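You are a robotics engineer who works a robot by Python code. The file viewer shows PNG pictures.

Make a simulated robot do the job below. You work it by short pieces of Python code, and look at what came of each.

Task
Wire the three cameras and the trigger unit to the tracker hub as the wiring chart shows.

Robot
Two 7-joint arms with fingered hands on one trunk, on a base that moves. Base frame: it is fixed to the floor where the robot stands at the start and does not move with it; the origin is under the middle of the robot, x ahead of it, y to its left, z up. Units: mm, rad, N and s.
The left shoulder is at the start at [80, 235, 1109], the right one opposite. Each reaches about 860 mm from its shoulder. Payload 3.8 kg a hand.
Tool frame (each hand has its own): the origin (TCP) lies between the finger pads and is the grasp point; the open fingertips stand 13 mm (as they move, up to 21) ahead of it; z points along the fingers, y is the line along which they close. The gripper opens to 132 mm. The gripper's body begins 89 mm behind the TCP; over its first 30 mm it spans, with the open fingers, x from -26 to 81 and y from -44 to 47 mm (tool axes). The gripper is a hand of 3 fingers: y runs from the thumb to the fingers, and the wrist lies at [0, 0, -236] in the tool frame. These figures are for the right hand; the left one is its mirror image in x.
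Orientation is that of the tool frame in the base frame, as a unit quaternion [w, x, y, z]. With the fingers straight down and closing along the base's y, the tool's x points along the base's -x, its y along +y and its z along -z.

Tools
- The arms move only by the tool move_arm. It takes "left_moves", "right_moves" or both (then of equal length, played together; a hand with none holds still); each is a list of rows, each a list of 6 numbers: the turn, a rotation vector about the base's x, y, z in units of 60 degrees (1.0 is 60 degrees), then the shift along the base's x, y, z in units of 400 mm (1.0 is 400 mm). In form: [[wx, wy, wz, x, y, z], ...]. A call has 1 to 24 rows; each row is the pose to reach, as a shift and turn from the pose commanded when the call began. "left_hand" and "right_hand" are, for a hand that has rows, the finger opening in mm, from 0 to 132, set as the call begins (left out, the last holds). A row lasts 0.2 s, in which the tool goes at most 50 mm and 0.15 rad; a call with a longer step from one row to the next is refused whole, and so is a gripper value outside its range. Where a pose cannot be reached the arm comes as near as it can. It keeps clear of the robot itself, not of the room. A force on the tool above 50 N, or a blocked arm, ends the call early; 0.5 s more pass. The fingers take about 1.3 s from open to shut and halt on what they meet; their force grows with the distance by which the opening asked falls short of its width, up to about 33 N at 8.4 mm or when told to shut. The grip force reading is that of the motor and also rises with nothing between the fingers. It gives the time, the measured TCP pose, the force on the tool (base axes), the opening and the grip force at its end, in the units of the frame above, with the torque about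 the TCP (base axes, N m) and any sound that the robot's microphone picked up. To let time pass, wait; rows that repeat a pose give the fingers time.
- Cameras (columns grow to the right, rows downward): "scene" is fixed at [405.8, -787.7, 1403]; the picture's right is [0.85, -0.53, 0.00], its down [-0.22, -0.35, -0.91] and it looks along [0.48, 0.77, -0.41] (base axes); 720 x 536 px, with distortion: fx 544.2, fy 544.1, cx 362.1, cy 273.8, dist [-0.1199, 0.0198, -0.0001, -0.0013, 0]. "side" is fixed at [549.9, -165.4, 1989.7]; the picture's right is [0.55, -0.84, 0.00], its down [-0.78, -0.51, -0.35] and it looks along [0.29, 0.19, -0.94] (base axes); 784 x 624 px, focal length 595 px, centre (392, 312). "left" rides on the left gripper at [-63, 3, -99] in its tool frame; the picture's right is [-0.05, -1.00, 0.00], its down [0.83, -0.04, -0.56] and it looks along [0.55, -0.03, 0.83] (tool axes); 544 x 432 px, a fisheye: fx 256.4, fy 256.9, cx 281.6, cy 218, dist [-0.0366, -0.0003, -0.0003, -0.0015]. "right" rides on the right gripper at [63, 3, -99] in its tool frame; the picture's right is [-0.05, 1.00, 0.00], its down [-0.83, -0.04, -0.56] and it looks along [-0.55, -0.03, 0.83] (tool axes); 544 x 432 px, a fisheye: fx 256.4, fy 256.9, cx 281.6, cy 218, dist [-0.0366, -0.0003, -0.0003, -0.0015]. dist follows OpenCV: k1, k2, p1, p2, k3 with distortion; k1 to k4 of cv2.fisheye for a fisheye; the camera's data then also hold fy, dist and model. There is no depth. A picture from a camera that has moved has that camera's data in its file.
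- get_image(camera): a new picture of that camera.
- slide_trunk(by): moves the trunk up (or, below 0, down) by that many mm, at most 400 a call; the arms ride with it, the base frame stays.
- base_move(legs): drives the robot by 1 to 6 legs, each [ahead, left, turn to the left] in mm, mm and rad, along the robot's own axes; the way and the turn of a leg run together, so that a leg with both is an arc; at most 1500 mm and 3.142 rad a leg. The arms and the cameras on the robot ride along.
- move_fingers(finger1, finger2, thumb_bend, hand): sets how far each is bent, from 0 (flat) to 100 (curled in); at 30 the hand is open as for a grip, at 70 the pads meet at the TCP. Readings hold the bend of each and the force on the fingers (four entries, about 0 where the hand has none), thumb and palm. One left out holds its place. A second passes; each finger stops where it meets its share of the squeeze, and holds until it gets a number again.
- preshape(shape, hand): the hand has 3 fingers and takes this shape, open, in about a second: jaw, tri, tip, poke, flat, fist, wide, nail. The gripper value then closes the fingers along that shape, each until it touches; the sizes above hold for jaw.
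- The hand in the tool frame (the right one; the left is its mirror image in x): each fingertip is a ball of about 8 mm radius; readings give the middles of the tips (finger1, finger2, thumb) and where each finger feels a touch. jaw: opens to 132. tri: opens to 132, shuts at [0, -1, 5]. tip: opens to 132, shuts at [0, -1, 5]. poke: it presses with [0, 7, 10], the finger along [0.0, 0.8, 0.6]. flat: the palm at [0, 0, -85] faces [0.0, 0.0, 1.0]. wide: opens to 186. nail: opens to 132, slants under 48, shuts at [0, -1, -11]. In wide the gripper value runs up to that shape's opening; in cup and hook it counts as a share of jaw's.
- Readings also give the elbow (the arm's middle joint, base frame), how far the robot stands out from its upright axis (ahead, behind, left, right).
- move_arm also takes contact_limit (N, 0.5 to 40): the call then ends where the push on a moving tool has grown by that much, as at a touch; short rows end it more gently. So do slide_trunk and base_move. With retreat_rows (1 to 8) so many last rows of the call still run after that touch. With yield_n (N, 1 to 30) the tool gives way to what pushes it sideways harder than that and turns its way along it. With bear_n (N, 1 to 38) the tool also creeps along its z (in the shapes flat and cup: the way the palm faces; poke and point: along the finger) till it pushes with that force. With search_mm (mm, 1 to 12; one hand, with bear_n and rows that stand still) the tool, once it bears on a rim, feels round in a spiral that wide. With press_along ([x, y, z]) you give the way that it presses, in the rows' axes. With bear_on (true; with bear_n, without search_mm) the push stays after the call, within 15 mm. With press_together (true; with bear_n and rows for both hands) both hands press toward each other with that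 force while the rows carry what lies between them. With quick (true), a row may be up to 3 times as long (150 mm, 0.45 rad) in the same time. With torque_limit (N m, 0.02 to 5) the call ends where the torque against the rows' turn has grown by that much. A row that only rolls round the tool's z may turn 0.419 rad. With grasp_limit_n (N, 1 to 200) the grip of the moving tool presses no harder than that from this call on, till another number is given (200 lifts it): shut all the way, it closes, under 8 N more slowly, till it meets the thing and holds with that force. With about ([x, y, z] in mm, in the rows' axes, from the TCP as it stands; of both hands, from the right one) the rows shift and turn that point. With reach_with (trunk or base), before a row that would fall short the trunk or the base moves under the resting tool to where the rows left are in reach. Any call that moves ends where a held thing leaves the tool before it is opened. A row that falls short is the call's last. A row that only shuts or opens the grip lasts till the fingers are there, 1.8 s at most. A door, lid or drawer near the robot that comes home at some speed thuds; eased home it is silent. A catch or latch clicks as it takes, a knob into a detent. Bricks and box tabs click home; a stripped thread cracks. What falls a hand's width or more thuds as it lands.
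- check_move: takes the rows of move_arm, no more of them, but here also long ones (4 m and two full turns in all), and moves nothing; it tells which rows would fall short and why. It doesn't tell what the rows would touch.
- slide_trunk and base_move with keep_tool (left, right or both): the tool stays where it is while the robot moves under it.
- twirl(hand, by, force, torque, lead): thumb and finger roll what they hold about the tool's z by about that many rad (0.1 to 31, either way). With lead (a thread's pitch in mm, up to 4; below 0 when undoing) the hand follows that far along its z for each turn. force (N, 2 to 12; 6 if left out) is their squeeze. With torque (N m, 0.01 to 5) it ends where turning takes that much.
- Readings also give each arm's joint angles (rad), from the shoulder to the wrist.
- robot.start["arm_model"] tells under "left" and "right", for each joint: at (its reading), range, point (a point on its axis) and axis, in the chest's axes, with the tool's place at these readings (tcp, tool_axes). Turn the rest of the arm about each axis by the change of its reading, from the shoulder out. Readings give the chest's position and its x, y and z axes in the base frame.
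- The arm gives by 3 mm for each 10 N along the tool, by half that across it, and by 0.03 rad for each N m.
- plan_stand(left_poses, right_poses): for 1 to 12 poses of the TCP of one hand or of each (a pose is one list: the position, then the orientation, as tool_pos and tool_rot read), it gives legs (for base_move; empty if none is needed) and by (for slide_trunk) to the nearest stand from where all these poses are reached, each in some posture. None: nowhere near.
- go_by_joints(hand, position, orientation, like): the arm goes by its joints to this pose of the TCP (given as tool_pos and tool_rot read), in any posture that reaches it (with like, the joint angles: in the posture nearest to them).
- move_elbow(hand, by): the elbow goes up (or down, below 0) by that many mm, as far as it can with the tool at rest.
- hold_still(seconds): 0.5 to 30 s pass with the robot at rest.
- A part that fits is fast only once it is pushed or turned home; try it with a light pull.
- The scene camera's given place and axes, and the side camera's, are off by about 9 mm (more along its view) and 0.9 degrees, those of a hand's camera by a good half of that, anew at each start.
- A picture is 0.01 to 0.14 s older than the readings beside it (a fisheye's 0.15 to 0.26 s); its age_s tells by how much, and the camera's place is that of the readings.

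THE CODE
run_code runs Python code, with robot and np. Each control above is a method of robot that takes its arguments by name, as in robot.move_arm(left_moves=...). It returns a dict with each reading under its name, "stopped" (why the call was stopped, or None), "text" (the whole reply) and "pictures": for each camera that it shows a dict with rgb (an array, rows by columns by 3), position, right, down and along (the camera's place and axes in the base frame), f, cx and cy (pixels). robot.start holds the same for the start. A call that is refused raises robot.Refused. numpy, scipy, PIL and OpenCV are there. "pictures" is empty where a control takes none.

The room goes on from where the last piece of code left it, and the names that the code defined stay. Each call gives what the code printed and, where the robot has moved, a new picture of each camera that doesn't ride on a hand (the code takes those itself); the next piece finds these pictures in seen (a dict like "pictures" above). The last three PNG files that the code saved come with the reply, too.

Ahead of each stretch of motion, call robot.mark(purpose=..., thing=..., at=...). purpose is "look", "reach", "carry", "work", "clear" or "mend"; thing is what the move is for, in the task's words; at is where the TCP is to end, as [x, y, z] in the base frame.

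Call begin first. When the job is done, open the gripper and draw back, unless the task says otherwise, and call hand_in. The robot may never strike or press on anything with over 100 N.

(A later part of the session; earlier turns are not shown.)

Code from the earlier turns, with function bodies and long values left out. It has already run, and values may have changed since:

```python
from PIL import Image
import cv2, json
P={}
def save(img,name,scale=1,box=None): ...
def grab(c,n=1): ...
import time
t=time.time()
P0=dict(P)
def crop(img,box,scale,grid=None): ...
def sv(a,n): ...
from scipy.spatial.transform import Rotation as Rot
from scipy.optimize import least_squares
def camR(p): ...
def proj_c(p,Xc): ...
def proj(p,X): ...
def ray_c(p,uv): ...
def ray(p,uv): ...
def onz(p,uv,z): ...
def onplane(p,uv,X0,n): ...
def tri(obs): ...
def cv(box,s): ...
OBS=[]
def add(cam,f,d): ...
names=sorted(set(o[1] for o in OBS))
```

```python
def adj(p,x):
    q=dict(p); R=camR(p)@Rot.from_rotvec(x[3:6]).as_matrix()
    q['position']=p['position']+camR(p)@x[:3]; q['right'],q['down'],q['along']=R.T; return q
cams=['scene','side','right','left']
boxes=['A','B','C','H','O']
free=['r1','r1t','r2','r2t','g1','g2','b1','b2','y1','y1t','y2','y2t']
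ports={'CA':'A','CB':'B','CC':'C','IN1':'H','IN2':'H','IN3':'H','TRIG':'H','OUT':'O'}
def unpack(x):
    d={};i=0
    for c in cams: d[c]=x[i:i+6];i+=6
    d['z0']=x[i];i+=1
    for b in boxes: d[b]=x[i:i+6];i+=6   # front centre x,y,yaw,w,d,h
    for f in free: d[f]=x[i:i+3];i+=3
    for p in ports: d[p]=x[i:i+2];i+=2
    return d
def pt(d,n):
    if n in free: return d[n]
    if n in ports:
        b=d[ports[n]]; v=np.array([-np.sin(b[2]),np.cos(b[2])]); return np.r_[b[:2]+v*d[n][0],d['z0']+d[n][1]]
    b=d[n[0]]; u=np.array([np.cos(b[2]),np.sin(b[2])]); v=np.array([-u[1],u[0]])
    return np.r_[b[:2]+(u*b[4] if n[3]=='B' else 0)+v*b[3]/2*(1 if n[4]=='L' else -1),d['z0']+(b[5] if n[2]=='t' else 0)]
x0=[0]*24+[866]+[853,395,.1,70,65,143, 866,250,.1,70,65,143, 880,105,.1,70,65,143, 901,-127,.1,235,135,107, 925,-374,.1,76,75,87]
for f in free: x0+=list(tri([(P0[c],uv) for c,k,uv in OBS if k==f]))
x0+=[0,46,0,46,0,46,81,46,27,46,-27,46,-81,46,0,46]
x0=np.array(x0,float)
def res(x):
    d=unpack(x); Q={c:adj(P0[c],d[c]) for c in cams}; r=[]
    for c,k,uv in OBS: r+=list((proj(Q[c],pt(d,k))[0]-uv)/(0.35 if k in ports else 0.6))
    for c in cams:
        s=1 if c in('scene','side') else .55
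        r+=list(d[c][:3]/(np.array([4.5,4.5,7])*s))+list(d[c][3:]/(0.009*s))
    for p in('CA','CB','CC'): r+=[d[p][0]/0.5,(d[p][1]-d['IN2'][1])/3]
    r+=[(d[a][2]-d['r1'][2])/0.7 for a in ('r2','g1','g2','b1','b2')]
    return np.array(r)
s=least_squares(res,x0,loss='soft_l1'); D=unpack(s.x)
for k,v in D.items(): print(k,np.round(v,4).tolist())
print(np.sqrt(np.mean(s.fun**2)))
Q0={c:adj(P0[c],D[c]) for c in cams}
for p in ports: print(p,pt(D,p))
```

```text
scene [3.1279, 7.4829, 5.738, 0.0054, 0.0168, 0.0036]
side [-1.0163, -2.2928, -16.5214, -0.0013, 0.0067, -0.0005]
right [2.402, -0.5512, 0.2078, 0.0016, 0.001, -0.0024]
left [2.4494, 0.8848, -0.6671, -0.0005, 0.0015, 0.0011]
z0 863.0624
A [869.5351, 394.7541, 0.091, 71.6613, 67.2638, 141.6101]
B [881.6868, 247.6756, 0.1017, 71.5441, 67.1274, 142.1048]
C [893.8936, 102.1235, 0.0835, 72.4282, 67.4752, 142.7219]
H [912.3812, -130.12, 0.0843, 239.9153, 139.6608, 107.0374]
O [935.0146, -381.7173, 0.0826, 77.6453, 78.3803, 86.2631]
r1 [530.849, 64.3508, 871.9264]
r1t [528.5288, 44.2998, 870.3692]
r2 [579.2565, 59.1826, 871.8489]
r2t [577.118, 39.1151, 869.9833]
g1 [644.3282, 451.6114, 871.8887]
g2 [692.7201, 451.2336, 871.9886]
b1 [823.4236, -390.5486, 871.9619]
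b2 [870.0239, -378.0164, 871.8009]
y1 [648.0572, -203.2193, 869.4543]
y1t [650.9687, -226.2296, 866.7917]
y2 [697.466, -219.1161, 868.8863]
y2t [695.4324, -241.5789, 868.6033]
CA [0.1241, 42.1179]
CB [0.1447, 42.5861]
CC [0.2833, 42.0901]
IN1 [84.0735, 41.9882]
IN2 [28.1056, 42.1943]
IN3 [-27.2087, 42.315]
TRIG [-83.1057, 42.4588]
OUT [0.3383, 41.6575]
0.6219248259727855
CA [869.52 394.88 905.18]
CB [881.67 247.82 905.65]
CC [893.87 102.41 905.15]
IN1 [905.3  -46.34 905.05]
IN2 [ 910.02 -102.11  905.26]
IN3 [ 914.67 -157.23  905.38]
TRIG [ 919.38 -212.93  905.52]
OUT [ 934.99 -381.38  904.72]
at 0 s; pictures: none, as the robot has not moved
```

```python
Z0=863.
S=Q0['side']
for uv in [(60,360),(130,415.5),(275,500),(420,588),(243,127),(745,365),(668,610)]: print('table',uv,onz(S,uv,Z0))
for uv in [(292,20),(338,20)]: print('feet',onz(Q0['right'],uv,30))
f=cv((330,60),7); L=Q0['left']
c=[onz(L,f(*a),872.5) for a in [(636,330),(788,392),(757,492),(610,428),(535,657),(688,700),(657,795),(506,752)]]
for i in (0,4): print([round(np.linalg.norm(c[i+j]-c[i+(j+1)%4]),1) for j in range(4)])
c=[onz(L,f(*a),871) for a in [(787,410),(830,428),(812,497),(765,478)]]
print([round(np.linalg.norm(c[j]-c[(j+1)%4]),1) for j in range(4)])
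# top-down rectified view
def topview(p,z,xr=(400,1100),yr=(-560,560),s=1.0):
    xs=np.arange(xr[1],xr[0],-1/s); ys=np.arange(yr[1],yr[0],-1/s)
    X,Y=np.meshgrid(xs,ys,indexing='ij'); uv=proj(p,np.stack([X.ravel(),Y.ravel(),np.full(X.size,z)],1)).astype(np.float32)
    a=cv2.remap(p['rgb'],uv[:,0].reshape(X.shape),uv[:,1].reshape(X.shape),cv2.INTER_CUBIC)
    g=100 if s<2.5 else (20 if s<6 else 10)
    for x in range(int(np.ceil(xr[0]/g))*g,int(xr[1]),g):
        Yp=int((xr[1]-x)*s); cv2.line(a,(0,Yp),(10,Yp),(255,0,255),1); cv2.putText(a,str(x),(12,Yp+4),0,0.4,(255,0,255),1)
    for y in range(int(np.ceil(yr[0]/g))*g,int(yr[1]),g):
        Xp=int((yr[1]-y)*s); cv2.line(a,(Xp,0),(Xp,10),(255,0,255),1); cv2.putText(a,str(y),(Xp-12,22),0,0.4,(255,0,255),1)
    return a
sv(topview(S,867,s=1.2),'a.png')
sv(crop(P['left']['rgb'],(220,180,480,432),4,20),'b.png')
AM=robot.start['arm_model']
def fk_chest(h,q):
    m=AM[h]; R=np.eye(3); t=np.zeros(3); pts=[];axs=[]
    for i in range(7):
        a=np.array(m['axis'][i]);a=a/np.linalg.norm(a);p=np.array(m['point'][i])
        pts.append(R@p+t);axs.append(R@a)
        Ri=Rot.from_rotvec(a*(q[i]-m['at'][i])).as_matrix()
        t=R@(p-Ri@p)+t; R=R@Ri
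    return R@np.array(m['tcp'])+t, R@np.array(m['tool_axes']).T, np.array(pts),np.array(axs)
st=robot.start
CP=np.array(st['chest position']);CA_=np.array(st['chest axes']).T
for h in('left','right'):
    p,R,pts,_=fk_chest(h,st[h+'_joint angles']); print(h,CP+CA_@p,'\n',CA_@R,'\n',(CA_@pts.T).T+CP)
```

```text
table (60, 360) [460.06 554.79 863.  ]
table (130, 415.5) [453.05 364.59 863.  ]
table (275, 500) [481.71  38.4  863.  ]
table (420, 588) [ 503.14 -262.21  863.  ]
table (243, 127) [1099.5  599.   863. ]
table (745, 365) [1199.32 -588.16  863.  ]
table (668, 610) [ 709.03 -640.23  863.  ]
feet [ 106.12 -103.3    30.  ]
feet [100.35 101.24  30.  ]
[np.float64(27.8), np.float64(15.7), np.float64(27.4), np.float64(14.5)]
[np.float64(28.0), np.float64(15.5), np.float64(28.2), np.float64(14.7)]
[np.float64(8.7), np.float64(10.9), np.float64(9.5), np.float64(10.8)]
left [540.94 202.35 986.91] 
 [[-1. -0. -0.]
 [-0.  1.  0.]
 [ 0.  0. -1.]] 
 [[  51.5   174.9  1092.52]
 [  79.55  235.8  1108.76]
 [ 153.11  297.06 1122.91]
 [ 342.53  417.2  1161.61]
 [ 421.6   360.79 1184.36]
 [ 541.1   202.23 1223.22]
 [ 541.07  202.26 1168.24]]
right [ 406.82 -164.45 1117.43] 
 [[-1.  0.  0.]
 [ 0.  1.  0.]
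 [-0.  0. -1.]] 
 [[  51.5  -172.9  1092.52]
 [  79.43 -232.8  1112.22]
 [ 149.43 -294.39 1138.07]
 [ 325.78 -416.58 1214.3 ]
 [ 368.17 -343.59 1267.35]
 [ 406.57 -164.64 1353.78]
 [ 406.61 -164.64 1298.8 ]]
at 0 s; pictures: a.png, b.png
```

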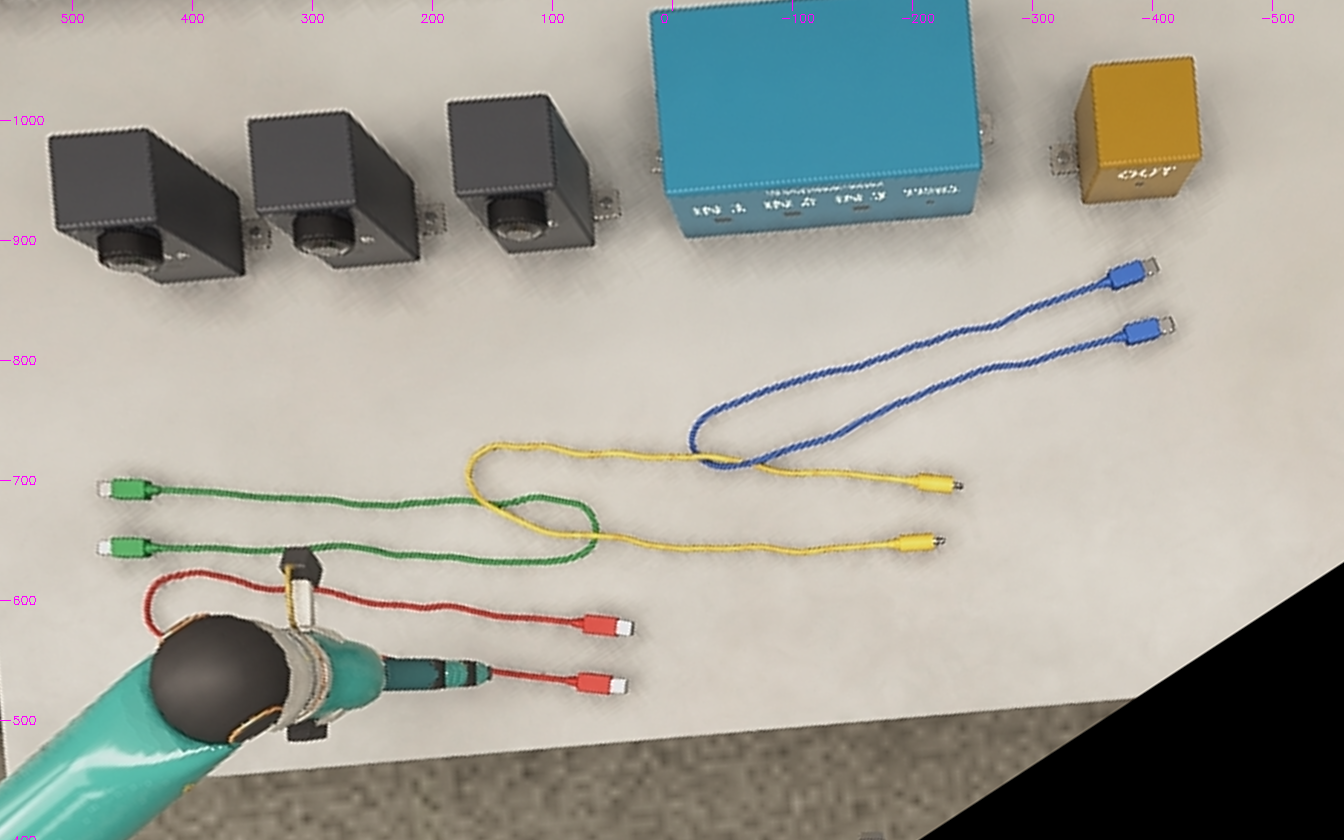

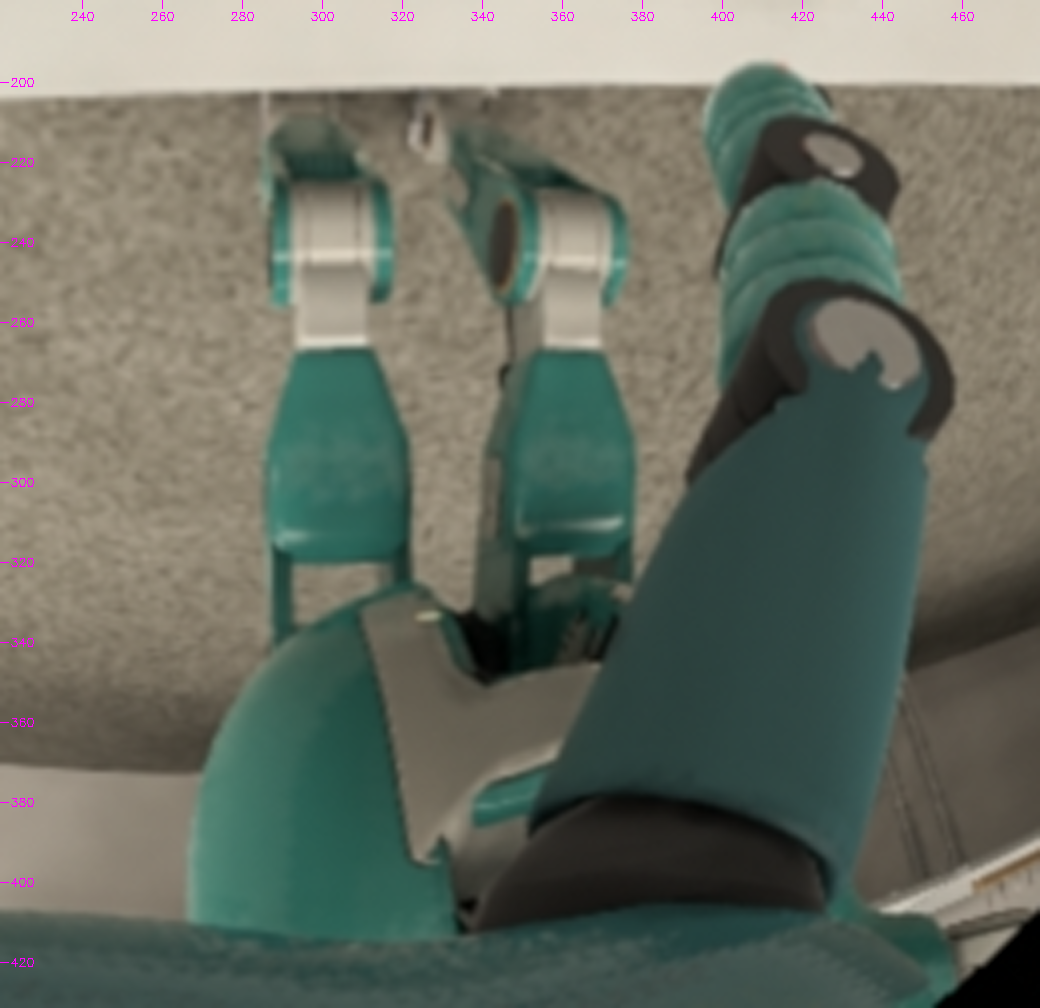

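```python
for uv in [(330,325),(302,240),(300,380),(270,380)]:
    print(uv,[onplane(Q0['left'],uv,np.array([0,y,0]),np.array([0,1,0])) for y in (100,50)])
YAW=0.085
def toolR(h,head,tilt,camback=True):
    # fingers lean toward 'head' (plug tip direction) by tilt; hand camera on the cable side
    u=np.array([np.cos(head),np.sin(head),0]); z=u*np.sin(tilt)+np.array([0,0,-np.cos(tilt)])
    fwd=u*np.cos(tilt)+np.array([0,0,np.sin(tilt)])
    x=-fwd if (h=='right')==camback else fwd
    return np.array([x,np.cross(z,x),z]).T
def quat(R):
    q=Rot.from_matrix(R).as_quat(); return [q[3],q[0],q[1],q[2]]
def Rq(q): return Rot.from_quat([q[1],q[2],q[3],q[0]]).as_matrix()
def chest_at(bx,by,bh,dz=0):
    Rz=Rot.from_rotvec([0,0,bh]).as_matrix(); return Rz@CP+np.array([bx,by,dz]),Rz@CA_
def ik(h,pos,R,ch,q0,w=0.0,it=60):
    cp,cR=ch; pt_=cR.T@(np.array(pos)-cp); Rt=cR.T@R; q=np.array(q0,float); rg=np.array(AM[h]['range']); lo=rg[:,0]+.03;hi=rg[:,1]-.03
    for i in range(it):
        p,Rc,pts,axs=fk_chest(h,q)
        e=np.r_[(pt_-p)/200,Rot.from_matrix(Rt@Rc.T).as_rotvec()]
        if np.linalg.norm(e)<1e-3: break
        J=np.vstack([np.cross(axs,p-pts).T/200,axs.T]); act=np.ones(7)
        for k in range(3):
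            Ja=J*act; dq=Ja.T@np.linalg.solve(Ja@Ja.T+0.003*np.eye(6),e)
            bad=((q<=lo+1e-6)&(dq<0))|((q>=hi-1e-6)&(dq>0))
            if not bad.any(): break
            act[bad]=0
        m=np.abs(dq).max(); dq*=min(1,0.3/m)
        q=np.clip(q+dq,lo,hi)
    return q,np.linalg.norm(e),cR@pts[3]+cp
PL={'b1':([823,-390],-1.30),'b2':([870,-378],-1.27),'y1':([648,-203],-1.5),'y2':([697,-219],-1.63),'r1':([531,64],-1.68),'r2':([579,59],-1.68),'g1':([644,452],1.57),'g2':([693,451],1.57)}
U=np.array([np.cos(YAW),np.sin(YAW),0]);V=np.array([-U[1],U[0],0])
PORT={p:pt(D,p) for p in ports}
T=np.radians(32)
for base in [(280,0,YAW),(280,-150,YAW),(260,200,YAW)]:
  ch=chest_at(*base); print('base',base)
  for h in('right','left'):
    q0=np.array(st[h+'_joint angles']); 
    if h=='left': q0=np.array([1.9,1.1,-1.1,1.6,-1.4,1.77,2.4])
    for k in list(PL)+list(PORT):
        if k in PL: pos=PL[k][0]+[870];R=toolR(h,PL[k][1],T)
        else: pos=PORT[k]-U*16;R=toolR(h,YAW,T)
        q,e,el=ik(h,pos,R,ch,q0); print(h,k,round(e,3),q,el.round())
```

```text
(330, 325) [array([236.04, 100.  , 857.63]), array([ 55.97,  50.  , 744.37])]
(302, 240) [array([ 53.6 , 100.  , 397.55]), array([-215.97,   50.  ,   58.61])]
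(300, 380) [array([-204.23,  100.  ,  802.15]), array([-600.25,   50.  ,  661.68])]
(270, 380) [array([-12070.56,    100.  ,  -3395.06]), array([-18287.02,     50.  ,  -5594.27])]
base (280, 0, 0.085)
right b1 0.0 [ 1.57  1.45 -1.23  1.88  1.15 -1.72  0.63] [ 582. -479. 1123.]
right b2 0.0 [ 1.61  1.33 -1.23  1.69  1.11 -1.71  0.52] [ 610. -454. 1112.]
right y1 0.0 [ 1.85  1.05 -1.45  2.32  1.58 -1.94  1.71] [ 669. -370. 1127.]
right y2 0.001 [ 1.83  1.1  -1.43  2.13  1.55 -1.94  1.58] [ 661. -385. 1126.]
right r1 0.001 [ 2.25  0.16 -1.58  1.73  2.04 -1.69  2.16] [ 658.  -71. 1167.]
right r2 0.0 [ 2.19  0.22 -1.57  1.66  1.96 -1.77  2.04] [ 671.  -92. 1156.]
right g1 0.0 [ 2.07 -0.37 -1.12  0.54  1.45 -1.02 -1.78] [ 564.   39. 1078.]
right g2 0.05 [ 2.2  -0.37 -1.57  0.33  2.11 -0.89 -2.01] [ 556.   46. 1097.]
right CA 0.269 [ 2.24 -0.37 -1.57  0.26  1.38 -1.05 -0.38] [ 553.   48. 1107.]
right CB 0.0 [ 2.1   0.04 -1.35  0.88  1.09 -1.38 -0.23] [ 651.  -49. 1116.]
right CC 0.0 [ 1.93  0.52 -1.29  1.52  1.01 -1.49 -0.13] [ 702. -204. 1107.]
right IN1 0.0 [ 1.74  0.93 -1.16  1.85  1.   -1.47 -0.26] [ 680. -345. 1093.]
right IN2 0.0 [ 1.66  1.07 -1.1   1.91  1.02 -1.42 -0.34] [ 658. -391. 1092.]
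right IN3 0.0 [ 1.58  1.21 -1.04  1.94  1.06 -1.36 -0.44] [ 630. -431. 1094.]
right TRIG 0.0 [ 1.5   1.34 -0.98  1.93  1.11 -1.27 -0.56] [ 599. -464. 1101.]
right OUT 0.0 [ 1.3   1.64 -0.93  1.72  1.4  -0.97 -1.03] [ 523. -516. 1134.]
left b1 0.462 [ 2.03 -0.26 -1.19  0.4  -1.62  0.92  1.3 ] [ 564.   10. 1085.]
left b2 0.49 [ 1.99 -0.25 -1.17  0.36 -1.66  0.91  1.25] [ 566.   12. 1077.]
left y1 0.001 [ 1.82  0.31 -1.24  1.76 -1.87  1.11  1.83] [ 657.  220. 1051.]
left y2 0.0 [ 1.81  0.24 -1.18  1.48 -1.71  1.12  1.43] [ 654.  200. 1046.]
left r1 0.104 [ 0.88  0.47 -0.34  2.48 -1.76  1.98  1.34] [496. 359. 840.]
left r2 0.0 [ 1.43  1.12 -1.    2.46 -1.62  1.11  1.41] [ 553.  479. 1047.]
left g1 0.743 [ 2.59  1.65 -2.54  1.73 -1.24  1.23  2.97] [ 434.  526. 1233.]
left g2 0.48 [ 0.52  0.75  0.23  2.22 -2.83  1.98  2.97] [383. 463. 857.]
left CA 0.0 [ 1.51  1.52 -1.09  1.87 -1.9   1.07  2.42] [ 473.  536. 1132.]
left CB 0.0 [ 1.7   1.2  -1.18  1.93 -2.06  1.31  2.76] [ 563.  476. 1114.]
left CC 0.0 [ 1.86  0.81 -1.28  1.76 -2.11  1.44  2.97] [ 638.  366. 1111.]
left IN1 0.0 [ 1.93  0.35 -1.23  1.35 -2.19  1.53  2.97] [ 662.  222. 1092.]
left IN2 0.0 [ 2.04  0.19 -1.32  1.11 -2.11  1.44  2.97] [ 653.  162. 1111.]
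left IN3 0.001 [ 2.13 -0.03 -1.36  0.77 -2.03  1.36  2.88] [ 626.   91. 1117.]
left TRIG 0.184 [ 2.19 -0.26 -1.37  0.36 -1.97  1.26  2.74] [ 557.    1. 1109.]
left OUT 1.059 [ 2.2  -0.25 -1.48  0.36 -1.99  1.19  2.92] [ 558.    2. 1104.]
base (280, -150, 0.085)
right b1 0.0 [ 1.76  1.09 -1.34  1.83  1.24 -1.89  0.92] [ 661. -536. 1111.]
right b2 0.001 [ 1.78  0.99 -1.34  1.62  1.18 -1.85  0.77] [ 674. -510. 1106.]
right y1 0.001 [ 2.04  0.58 -1.52  1.95  1.73 -1.88  1.82] [ 702. -363. 1138.]
right y2 0.0 [ 1.99  0.64 -1.5   1.8   1.69 -1.92  1.73] [ 702. -387. 1131.]
right r1 0.001 [ 2.33 -0.33 -1.58  0.86  2.06 -1.86  1.81] [ 555. -104. 1134.]
right r2 0.001 [ 2.28 -0.31 -1.58  0.74  1.97 -1.91  1.68] [ 564. -109. 1125.]
right g1 0.582 [ 2.16 -0.37 -1.51  0.54  1.71 -0.56 -1.59] [ 554. -102. 1107.]
right g2 0.617 [ 2.13 -0.37 -1.47  0.46  1.72 -0.56 -1.72] [ 556. -105. 1096.]
right CA 0.977 [ 2.22 -0.27 -1.68  0.47  1.31 -0.89 -0.11] [ 556. -105. 1095.]
right CB 0.564 [ 2.18 -0.24 -1.45  0.36  1.18 -1.21 -0.33] [ 555. -103. 1103.]
right CC 0.0 [ 2.1  -0.   -1.34  0.77  1.09 -1.35 -0.29] [ 643. -187. 1114.]
right IN1 0.0 [ 1.93  0.51 -1.29  1.47  1.01 -1.47 -0.17] [ 702. -351. 1106.]
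right IN2 0.0 [ 1.87  0.67 -1.25  1.62  1.   -1.48 -0.19] [ 702. -405. 1100.]
right IN3 0.0 [ 1.8   0.82 -1.2   1.74  1.   -1.47 -0.24] [ 693. -457. 1095.]
right TRIG 0.0 [ 1.72  0.96 -1.14  1.82  1.01 -1.44 -0.32] [ 676. -505. 1092.]
right OUT 0.0 [ 1.48  1.35 -0.97  1.86  1.13 -1.23 -0.64] [ 596. -617. 1100.]
left b1 0.0 [ 1.9   0.08 -1.15  0.95 -1.71  1.06  1.41] [ 644.   -8. 1063.]
left b2 0.0 [ 1.94  0.   -1.1   0.65 -1.64  1.07  1.2 ] [ 635.  -34. 1071.]
left y1 0.0 [ 1.63  0.74 -1.14  2.15 -1.81  1.14  1.72] [ 629.  219. 1038.]
left y2 0.0 [ 1.64  0.67 -1.1   1.89 -1.65  1.16  1.37] [ 638.  195. 1035.]
left r1 0.042 [ 0.4   1.45  0.    2.48 -1.27  1.27  0.77] [ 356.  415. 1041.]
left r2 0.001 [ 1.16  1.72 -0.89  2.42 -1.16  0.94  0.68] [ 407.  407. 1141.]
left g1 0.296 [-0.17  2.54 -0.31  1.7  -0.87  0.66  2.97] [ 447.  303. 1302.]
left g2 0.149 [ 0.61  1.04  0.23  1.81 -2.68  1.98  2.97] [404. 369. 934.]
left CA 0.0 [ 1.4   1.66 -1.08  1.54 -1.58  0.89  1.88] [ 433.  400. 1143.]
left CB 0.0 [ 1.52  1.5  -1.09  1.82 -1.9   1.08  2.39] [ 481.  383. 1128.]
left CC 0.0 [ 1.7   1.19 -1.18  1.88 -2.06  1.3   2.73] [ 566.  323. 1112.]
left IN1 0.0 [ 1.87  0.8  -1.29  1.71 -2.1   1.42  2.94] [ 639.  213. 1113.]
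left IN2 0.0 [ 1.91  0.64 -1.3   1.59 -2.12  1.45  2.97] [ 655.  162. 1110.]
left IN3 0.0 [ 1.94  0.47 -1.29  1.43 -2.13  1.47  2.97] [ 663.  108. 1106.]
left TRIG 0.0 [ 2.02  0.31 -1.34  1.23 -2.09  1.42  2.97] [ 660.   50. 1116.]
left OUT 0.269 [ 2.18 -0.24 -1.4   0.36 -1.97  1.23  2.75] [ 558. -148. 1105.]
base (260, 200, 0.085)
right b1 0.0 [ 1.4   1.66 -1.2   1.49  1.17 -1.35  0.13] [ 502. -316. 1140.]
right b2 0.001 [ 1.45  1.51 -1.16  1.3   1.13 -1.38  0.03] [ 540. -296. 1118.]
right y1 0.0 [ 1.51  1.74 -1.28  2.37  1.28 -1.75  1.06] [ 487. -319. 1161.]
right y2 0.0 [ 1.55  1.65 -1.29  2.12  1.31 -1.77  1.01] [ 512. -309. 1150.]
right r1 0.0 [ 2.03  0.75 -1.57  2.38  1.85 -1.74  2.25] [ 678.  -67. 1150.]
right r2 0.0 [ 1.98  0.83 -1.53  2.27  1.79 -1.83  2.07] [ 674.  -95. 1142.]
right g1 0.0 [ 1.76  0.35 -1.17  1.69  1.26 -1.15 -1.37] [ 670.   31. 1038.]
right g2 0.001 [ 1.75  0.35 -1.13  1.54  1.32 -1.15 -1.55] [ 670.   29. 1037.]
right CA 0.0 [ 2.04  0.24 -1.34  1.16  1.05 -1.43 -0.17] [ 661.   92. 1114.]
right CB 0.0 [ 1.87  0.67 -1.25  1.66  1.   -1.49 -0.17] [ 681.  -57. 1101.]
right CC 0.0 [ 1.67  1.06 -1.11  1.89  1.02 -1.42 -0.35] [ 640. -186. 1091.]
right IN1 0.0 [ 1.45  1.41 -0.96  1.9   1.15 -1.21 -0.65] [ 563. -279. 1106.]
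right IN2 0.0 [ 1.38  1.52 -0.93  1.85  1.24 -1.11 -0.79] [ 535. -299. 1117.]
right IN3 0.0 [ 1.33  1.61 -0.92  1.76  1.35 -1.01 -0.96] [ 512. -312. 1129.]
right TRIG 0.001 [ 1.29  1.67 -0.94  1.64  1.48 -0.93 -1.15] [ 496. -319. 1139.]
right OUT 0.0 [ 1.31  1.63 -1.03  1.02  1.93 -0.94 -1.89] [ 507. -315. 1129.]
left b1 1.737 [ 1.96 -0.25 -1.37  0.36 -1.74  0.77  1.57] [ 546.  216. 1056.]
left b2 1.695 [ 1.92 -0.25 -1.38  0.36 -1.74  0.76  1.55] [ 546.  219. 1046.]
left y1 0.001 [ 2.25 -0.37 -1.53  0.59 -1.16  0.86  1.32] [ 536.  200. 1111.]
left y2 0.152 [ 2.21 -0.37 -1.57  0.46 -0.98  0.82  1.  ] [ 539.  203. 1101.]
left r1 0.0 [ 1.74  0.45 -1.24  2.17 -1.91  1.16  1.89] [ 634.  472. 1038.]
left r2 0.0 [ 1.72  0.47 -1.2   2.03 -1.82  1.15  1.71] [ 633.  478. 1036.]
left g1 0.97 [ 2.53  0.92 -2.54  1.62 -0.64  1.14  2.97] [ 568.  566. 1279.]
left g2 0.89 [ 2.49  0.81 -2.54  1.43 -0.61  1.2   2.97] [ 588.  535. 1268.]
left CA 0.0 [ 1.76  1.06 -1.23  1.88 -2.09  1.37  2.85] [ 576.  640. 1112.]
left CB 0.0 [ 1.87  0.64 -1.24  1.63 -2.15  1.5   2.97] [ 634.  515. 1098.]
left CC 0.0 [ 2.05  0.2  -1.34  1.11 -2.09  1.42  2.97] [ 634.  365. 1115.]
left IN1 0.354 [ 2.19 -0.25 -1.4   0.36 -1.97  1.24  2.78] [ 537.  201. 1107.]
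left IN2 0.645 [ 2.19 -0.25 -1.44  0.36 -1.98  1.22  2.84] [ 538.  202. 1106.]
left IN3 0.932 [ 2.19 -0.25 -1.47  0.36 -1.98  1.19  2.89] [ 538.  202. 1104.]
left TRIG 1.219 [ 2.2  -0.24 -1.49  0.36 -1.99  1.18  2.95] [ 538.  202. 1103.]
left OUT 2.065 [ 2.2  -0.24 -1.56  0.36 -2.01  1.13  2.97] [ 539.  203. 1100.]
at 0 s; pictures: none, as the robot has not moved
```

```python
for uv in [(345,348),(365,372),(360,330)]: print(uv,onplane(Q0['left'],uv,np.array([0,0,0]),np.array([0,1,0])))
def draw(p,box,s,polys,grid=10,col=(255,0,0)):
    a=crop(p['rgb'],box,s,grid)
    for pl in polys:
        uv=(proj(p,pl)-np.array(box[:2])+.5)*s
        if len(uv)==1: cv2.drawMarker(a,tuple(int(round(t)) for t in uv[0]),col,cv2.MARKER_CROSS,10,1)
        else: cv2.polylines(a,[np.round(uv*16).astype(np.int32)],False,col,1,cv2.LINE_AA,4)
    return a
W=np.array([0,0,1.])
def circ(c,a,b,r,n=40): t=np.linspace(0,2*np.pi,n); return c+r*(np.outer(np.cos(t),a)+np.outer(np.sin(t),b))
def lens(port,h,r,l): c=port+W*h; return [circ(c,V,W,r),circ(c-U*l,V,W,r)]
pl=sum([lens(PORT[k],68,22,20) for k in('CA','CB','CC')],[])
sv(draw(Q0['scene'],(235,195,370,320),8,pl),'a.png')
sv(draw(Q0['side'],(210,190,410,320),6,pl),'b.png')
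sv(crop(P['scene']['rgb'],(20,120,180,370),5,10),'c.png')
```

```text
(345, 348) [ -7.39   0.   783.1 ]
(365, 372) [100.63   0.   902.69]
(360, 330) [120.55   0.   803.09]
at 0 s; pictures: a.png, b.png, c.png
```

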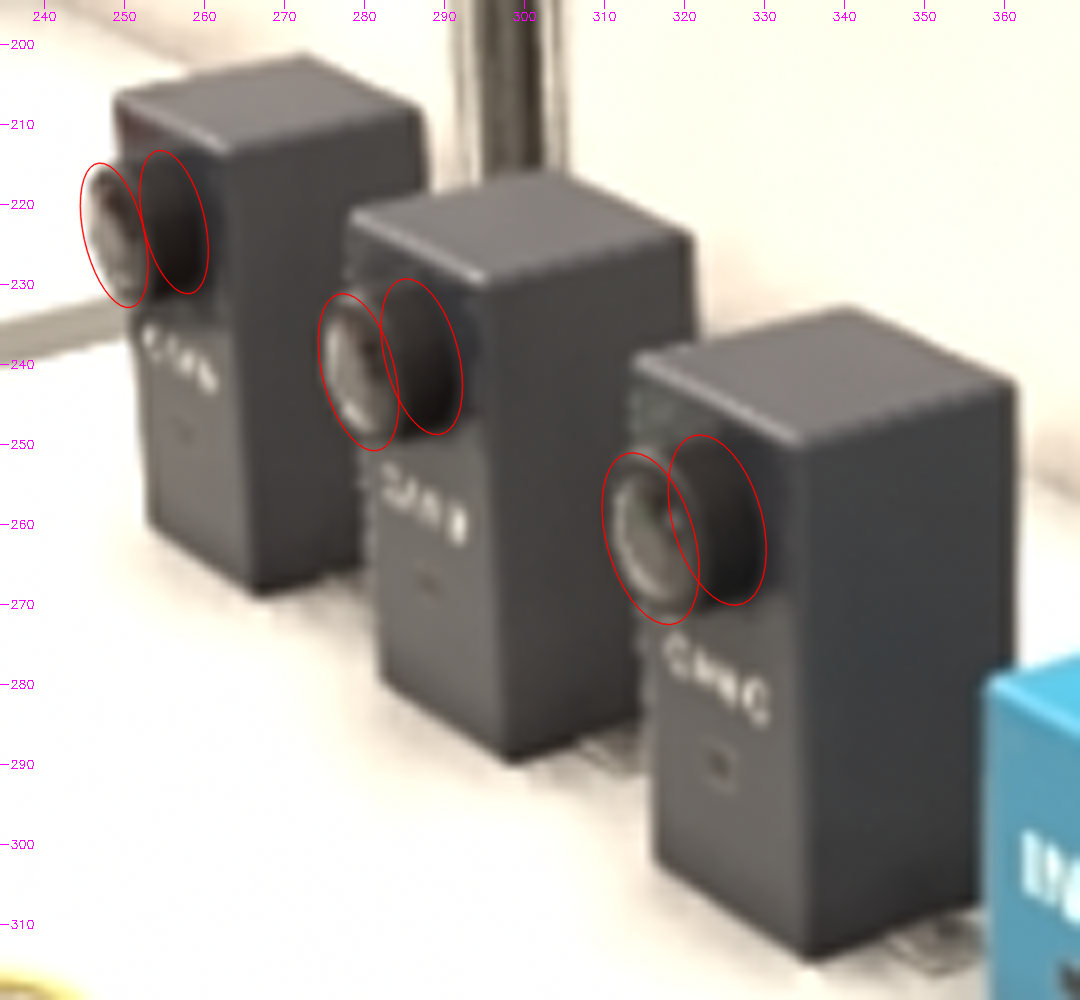

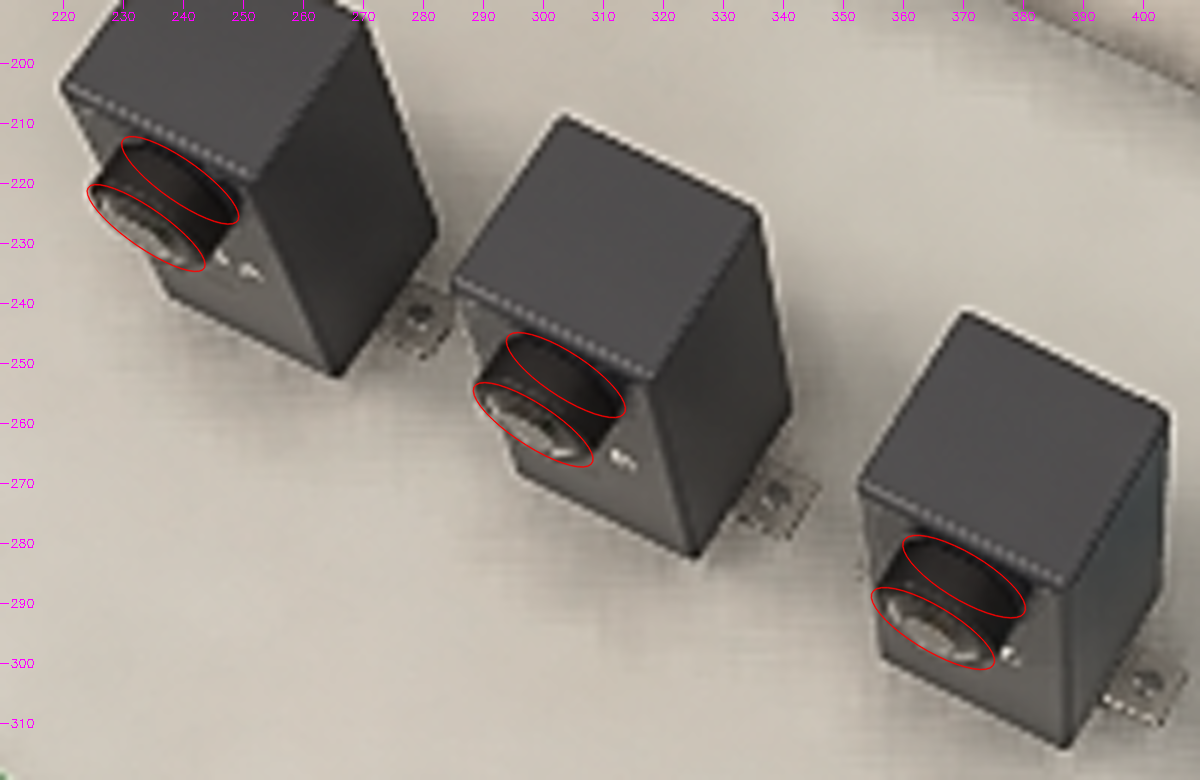

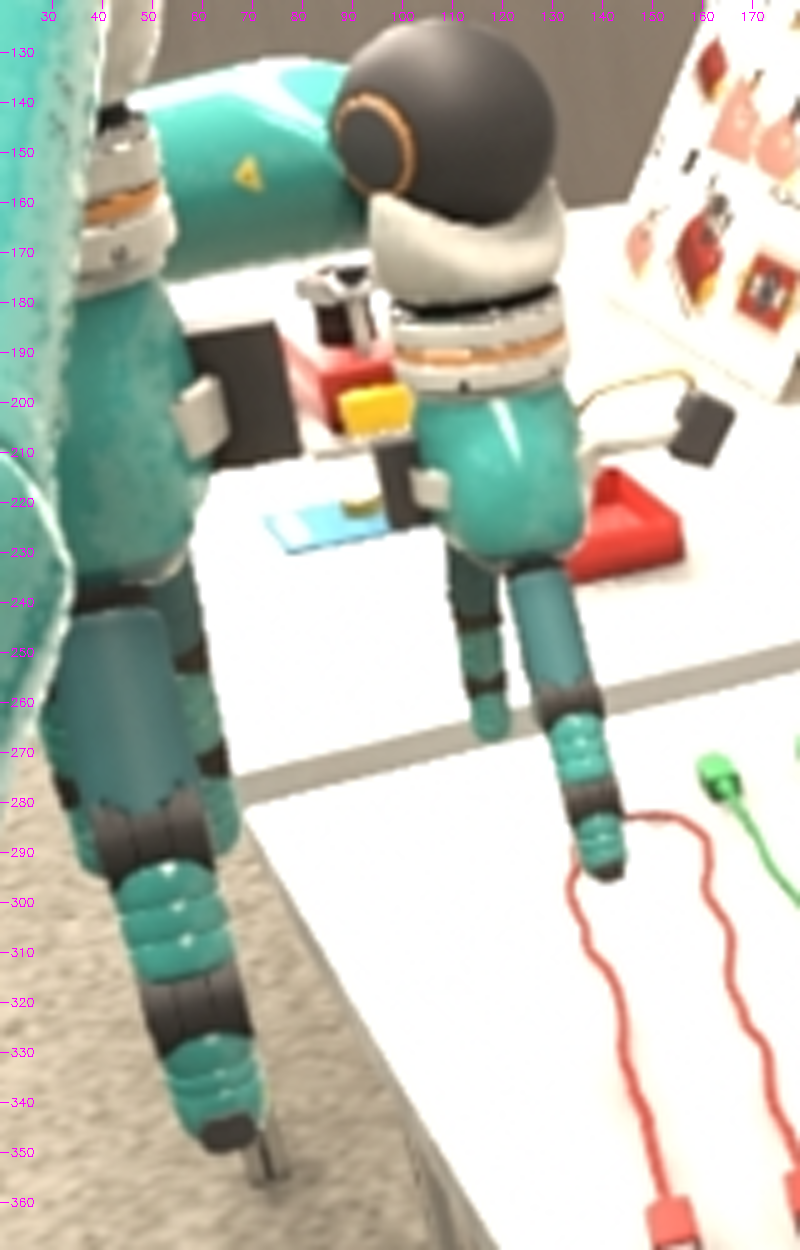

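```python
def tool_cam(p,pos,R):
    q=dict(p); Rc=R.T@camR(p); q['position']=R.T@(p['position']-np.array(pos)); q['right'],q['down'],q['along']=Rc.T; return q
TC=tool_cam(P0['right'],st['right_tool_pos'],Rq(st['right_tool_rot']))
print(TC['position'],camR(TC).T)
ex=np.array([1.,0,0])
for n,uv,x in [('thDIP',(237,458),10),('thPIP',(212,555),12.5),('f1DIP',(902,388),22),('f1PIP',(949,490),23.5),('f1MCP',(880,850),24),('thMCP',(310,870),13)]:
    print(n,onplane(TC,(uv[0]/2-.25,uv[1]/2-.25),ex*x,ex))
def sphere_outline(p,c,r):
    d=np.array(c,float)-p['position'];L=np.linalg.norm(d);d/=L;a=np.cross(d,[0.3,0.5,1]);a/=np.linalg.norm(a);b=np.cross(d,a)
    return circ(np.array(c)-d*r*r/L,a,b,r*np.sqrt(1-r*r/L/L))
TC['rgb']=P['right']['rgb']
pl=[sphere_outline(TC,c,8) for c in st['right_fingertips']]
sv(draw(TC,(60,150,520,432),3,pl,20),'a.png')
```

```text
[ 61.21   3.58 -99.52] [[-0.05  1.    0.  ]
 [-0.83 -0.04 -0.55]
 [-0.55 -0.03  0.83]]
thDIP [ 10.   -69.19 -25.5 ]
thPIP [ 12.5  -55.27 -56.05]
f1DIP [ 22.    63.84 -29.18]
f1PIP [ 23.5   52.7  -59.49]
f1MCP [ 24.    24.26 -98.51]
thMCP [ 13.   -22.64 -98.01]
at 0 s; pictures: a.png
```

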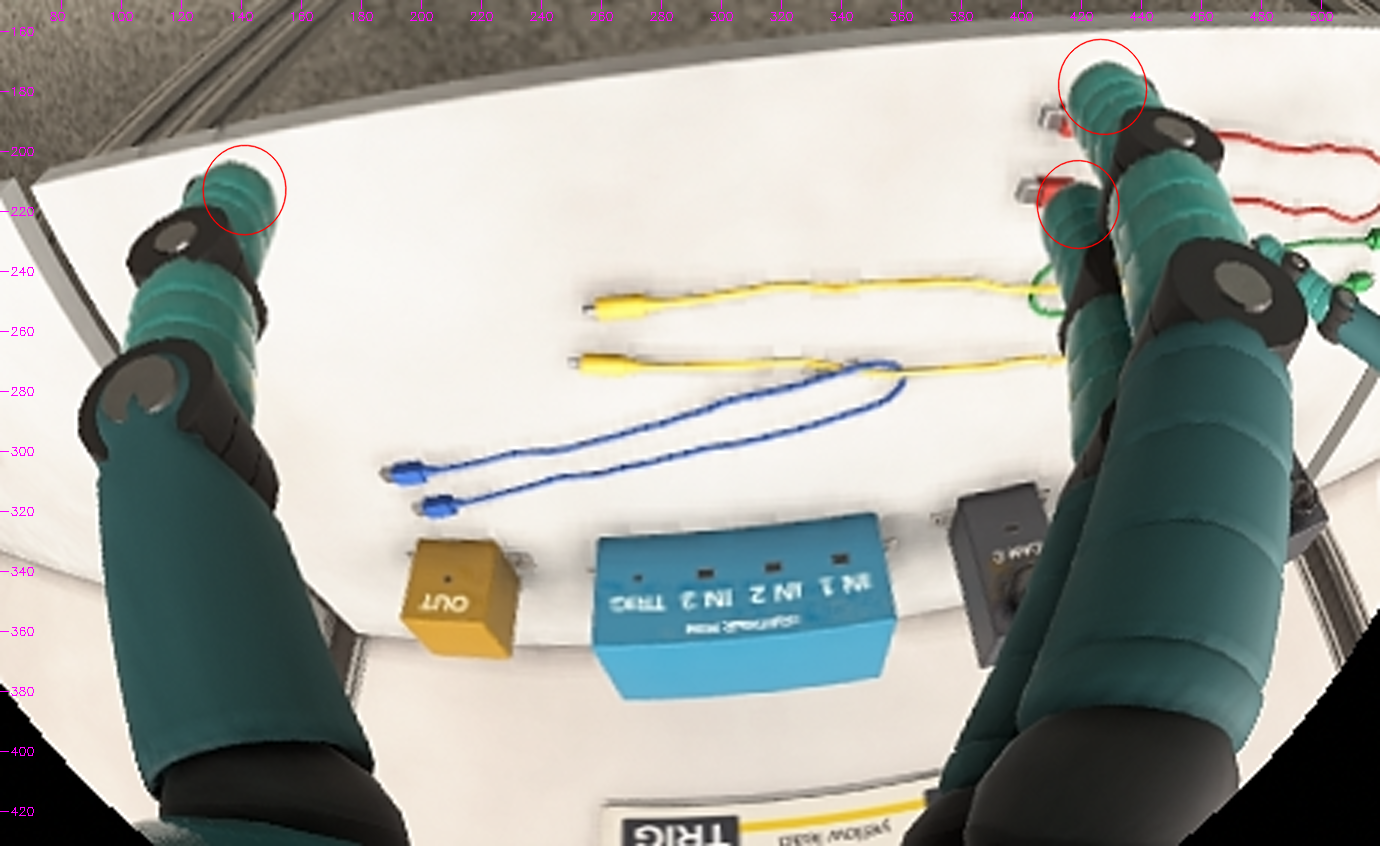

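```python
T=np.radians(5)
def study(base,keys,h='right'):
    ch=chest_at(*base); print('base',base); q0=np.array(st[h+'_joint angles'])
    for k in keys:
        if k in PL: pos=PL[k][0]+[878];R=toolR(h,PL[k][1],T)
        else: pos=PORT[k]-U*20+W*10;R=toolR(h,YAW,T)
        q,e,el=ik(h,pos,R,ch,q0); print(' ',k,round(e,3),q,el.round())
allk=list(PL)+list(PORT)
study((300,130,0.15),allk)
study((290,180,0.28),allk)
study((300,300,0.15),['CA','CB','g1','g2','IN3','r1','r2','CC','IN1'])
poses=[]
for k in ['b2','y1','r1','g2']: poses.append(PL[k][0]+[878]+quat(toolR('right',PL[k][1],T)))
for k in ['CB','OUT','IN2']: poses.append(list(PORT[k]-U*20+W*10)+quat(toolR('right',YAW,T)))
r=robot.plan_stand(right_poses=poses); print(r['text'])
r=robot.plan_stand(right_poses=poses+[list(PORT['CA']-U*20+W*10)+quat(toolR('right',YAW,T))]); print(r['text'])
```

```text
base (300, 130, 0.15)
  b1 0.0 [ 1.36  1.86 -1.2   1.51  1.77 -1.32 -0.1 ] [ 525. -386. 1176.]
  b2 0.0 [ 1.4   1.7  -1.13  1.33  1.7  -1.42 -0.14] [ 567. -372. 1149.]
  y1 0.001 [ 0.96  2.17 -0.76  2.48  1.74 -1.13  0.87] [ 462. -372. 1253.]
  y2 0.0 [ 1.46  2.   -1.2   2.31  1.68 -1.31  0.91] [ 487. -390. 1204.]
  r1 0.143 [ 1.59  0.61 -1.    2.48  1.71 -1.98  2.47] [ 724. -111. 1015.]
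  r2 0.053 [ 1.52  0.77 -0.91  2.48  1.64 -1.98  2.27] [ 716. -165. 1017.]
  g1 0.0 [ 2.07 -0.08 -1.21  1.03  1.49 -1.53 -1.45] [ 650.  133. 1102.]
  g2 0.001 [ 2.08 -0.09 -1.2   0.85  1.49 -1.53 -1.62] [ 648.  135. 1103.]
  CA 0.056 [ 2.18 -0.07 -1.26  0.36  1.52 -1.55 -0.61] [ 610.  169. 1132.]
  CB 0.001 [ 1.97  0.49 -1.19  1.21  1.47 -1.65 -0.37] [ 732.  -33. 1120.]
  CC 0.0 [ 1.81  0.88 -1.1   1.57  1.49 -1.68 -0.43] [ 727. -169. 1109.]
  IN1 0.0 [ 1.64  1.23 -0.98  1.69  1.53 -1.65 -0.68] [ 677. -279. 1111.]
  IN2 0.0 [ 1.57  1.35 -0.95  1.67  1.55 -1.62 -0.81] [ 652. -308. 1116.]
  IN3 0.0 [ 1.52  1.45 -0.94  1.62  1.59 -1.58 -0.95] [ 630. -331. 1124.]
  TRIG 0.0 [ 1.47  1.53 -0.93  1.54  1.62 -1.55 -1.11] [ 610. -346. 1131.]
  OUT 0.0 [ 1.44  1.58 -0.97  1.05  1.68 -1.53 -1.66] [ 597. -355. 1135.]
base (290, 180, 0.28)
  b1 0.0 [ 1.39  2.02 -1.45  1.36  1.96 -1.2  -0.34] [ 537. -315. 1200.]
  b2 0.0 [ 1.36  1.87 -1.33  1.19  1.9  -1.29 -0.37] [ 576. -305. 1175.]
  y1 0.0 [ 1.07  2.48 -1.2   2.44  1.81 -0.89  0.54] [ 435. -278. 1302.]
  y2 0.0 [ 1.42  2.31 -1.39  2.26  1.75 -1.14  0.65] [ 456. -315. 1244.]
  r1 0.346 [ 1.44  0.89 -0.87  2.48  1.83 -1.98  2.34] [ 731. -104. 1013.]
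  r2 0.23 [ 1.32  1.05 -0.72  2.48  1.76 -1.98  2.11] [ 711. -162. 1018.]
  g1 0.0 [ 1.94  0.25 -1.2   1.46  1.46 -1.58 -1.25] [ 710.  141. 1088.]
  g2 0.0 [ 1.93  0.27 -1.18  1.34  1.45 -1.58 -1.4 ] [ 714.  133. 1087.]
  CA 0.0 [ 2.02  0.37 -1.21  0.98  1.47 -1.63 -0.35] [ 725.  112. 1124.]
  CB 0.0 [ 1.85  0.82 -1.13  1.51  1.49 -1.67 -0.29] [ 754.  -39. 1113.]
  CC 0.0 [ 1.67  1.21 -1.02  1.75  1.53 -1.65 -0.45] [ 721. -167. 1114.]
  IN1 0.0 [ 1.47  1.56 -0.93  1.77  1.63 -1.54 -0.78] [ 651. -259. 1138.]
  IN2 0.0 [ 1.41  1.67 -0.94  1.72  1.68 -1.48 -0.94] [ 626. -279. 1151.]
  IN3 0.0 [ 1.37  1.76 -0.96  1.63  1.73 -1.43 -1.11] [ 605. -291. 1163.]
  TRIG 0.0 [ 1.35  1.81 -1.01  1.51  1.79 -1.39 -1.28] [ 592. -297. 1172.]
  OUT 0.0 [ 1.4   1.73 -1.17  0.85  1.9  -1.44 -1.89] [ 612. -288. 1154.]
base (300, 300, 0.15)
  CA 0.0 [ 1.94  0.57 -1.18  1.36  1.48 -1.66 -0.31] [ 736.  109. 1118.]
  CB 0.0 [ 1.78  0.97 -1.08  1.67  1.5  -1.68 -0.42] [ 720.  -26. 1109.]
  g1 0.0 [ 1.85  0.42 -1.17  1.85  1.46 -1.63 -1.18] [ 729.  147. 1075.]
  g2 0.0 [ 1.84  0.45 -1.15  1.73  1.46 -1.63 -1.34] [ 731.  136. 1074.]
  IN3 0.0 [ 1.4   1.65 -0.96  1.34  1.71 -1.49 -1.44] [ 577. -197. 1146.]
  r1 0.411 [ 0.7   1.32 -0.1   2.48  1.86 -1.98  1.54] [ 555. -202. 1014.]
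  r2 0.252 [ 0.75  1.33 -0.12  2.48  1.77 -1.98  1.51] [ 561. -200. 1020.]
  CC 0.0 [ 1.6   1.31 -0.96  1.75  1.55 -1.63 -0.69] [ 662. -128. 1115.]
  IN1 0.0 [ 1.45  1.57 -0.93  1.61  1.64 -1.53 -1.09] [ 598. -184. 1136.]
legs: [[225.0, 75.0, 0.0], [0.0, 0.0, 0.524]]
by: 0.0
legs: None
by: None
at 0 s; pictures: scene, side
```

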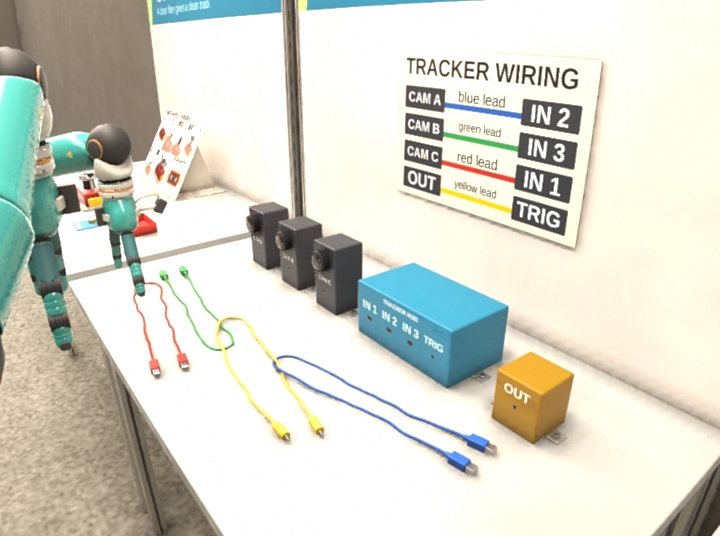

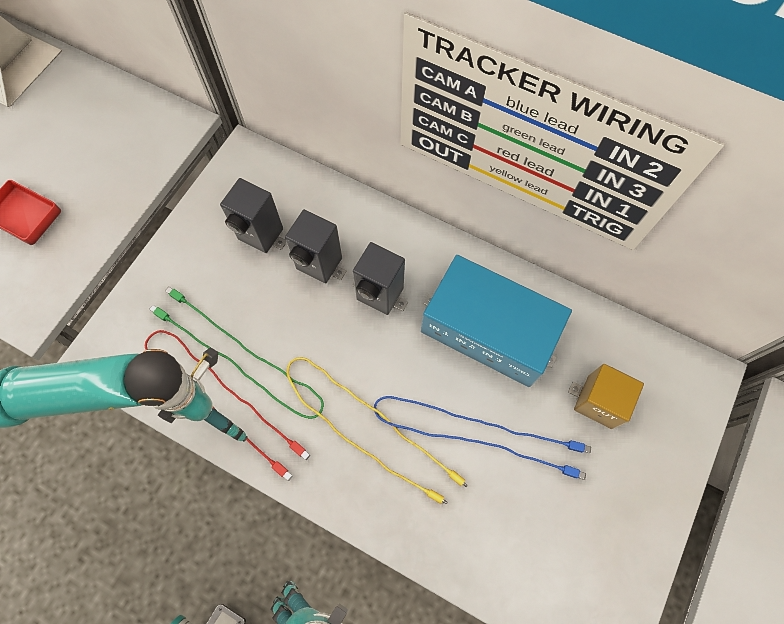

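```python
from scipy.interpolate import CubicSpline, PchipInterpolator
LAST=[robot.start]
def pose(h='right',r=None):
    r=r or LAST[0]; return np.array(r[h+'_tool_pos'],float),Rq(r[h+'_tool_rot'])
def show(r,h='right'):
    LAST[0]=r
    print('t',r['time'],'stopped',r['stopped'])
    for k in ['tool_pos','tool_rot','ft_force','moment','grip_width','finger_force','finger forces','fingertips','joint angles']:
        print('  ',k,r.get(h+'_'+k))
    ex=[l for l in r['text'].split('\n') if not l.startswith(('left_','right_','time','chest axes','stands out','trunk travel'))]
    print('  ',' | '.join(ex))
def mkpath(p0,R0,way,vmax=44.,wmax=0.135,nmin=2,rad=45.):
    # way: list of (pos,R); corners rounded; eased at both ends. Returns absolute poses
    Ps=[np.array(p0,float)]+[np.array(w[0],float) for w in way]; rv=[np.zeros(3)]+[Rot.from_matrix(w[1]@R0.T).as_rotvec() for w in way]
    X=np.array([np.r_[p,v*vmax/wmax] for p,v in zip(Ps,rv)])
    pts=[X[0]]
    for i in range(1,len(X)-1):
        a=X[i]-X[i-1];b=X[i+1]-X[i];la=np.linalg.norm(a)+1e-9;lb=np.linalg.norm(b)+1e-9
        A=X[i]-a/la*min(rad,la*.5);B=X[i]+b/lb*min(rad,lb*.5)
        for t in np.linspace(0,1,12): pts.append((1-t)**2*A+2*t*(1-t)*X[i]+t*t*B)
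    pts.append(X[-1]); pts=np.array(pts); d=np.diff(pts,axis=0)
    s=np.r_[0,np.cumsum(np.maximum(np.linalg.norm(d[:,:3],axis=1),np.linalg.norm(d[:,3:],axis=1))+1e-9)]
    n=nmin
    while True:
        w=np.array([min(1,(i+1)/2.5,(n-i)/3.2) for i in range(n)]); st_=w/w.sum()*s[-1]
        if st_.max()<=vmax: break
        n+=1
    out=[]
    for q in np.cumsum(st_):
        x=np.array([np.interp(q,s,pts[:,j]) for j in range(6)]); out.append((x[:3],Rot.from_rotvec(x[3:]*wmax/vmax).as_matrix()@R0))
    return out
def torows(p0,R0,ps): return [list(map(float,np.r_[Rot.from_matrix(R@R0.T).as_rotvec()/(np.pi/3),(p-p0)/400])) for p,R in ps]
p0,R0=pose('left')
tg=np.array([330,480,1020.])
rows=torows(p0,R0,mkpath(p0,R0,[(tg,R0)]))
c=robot.check_move(left_moves=rows); print(len(rows),c['text'])
```

```text
10 every row is in reach
left fingertips at the last pose, as now bent (base frame): [[341.0, 554.0, 1014.0], [317.0, 554.0, 1014.0], [330.0, 405.0, 1015.0]]
at 0 s; pictures: scene, side
```

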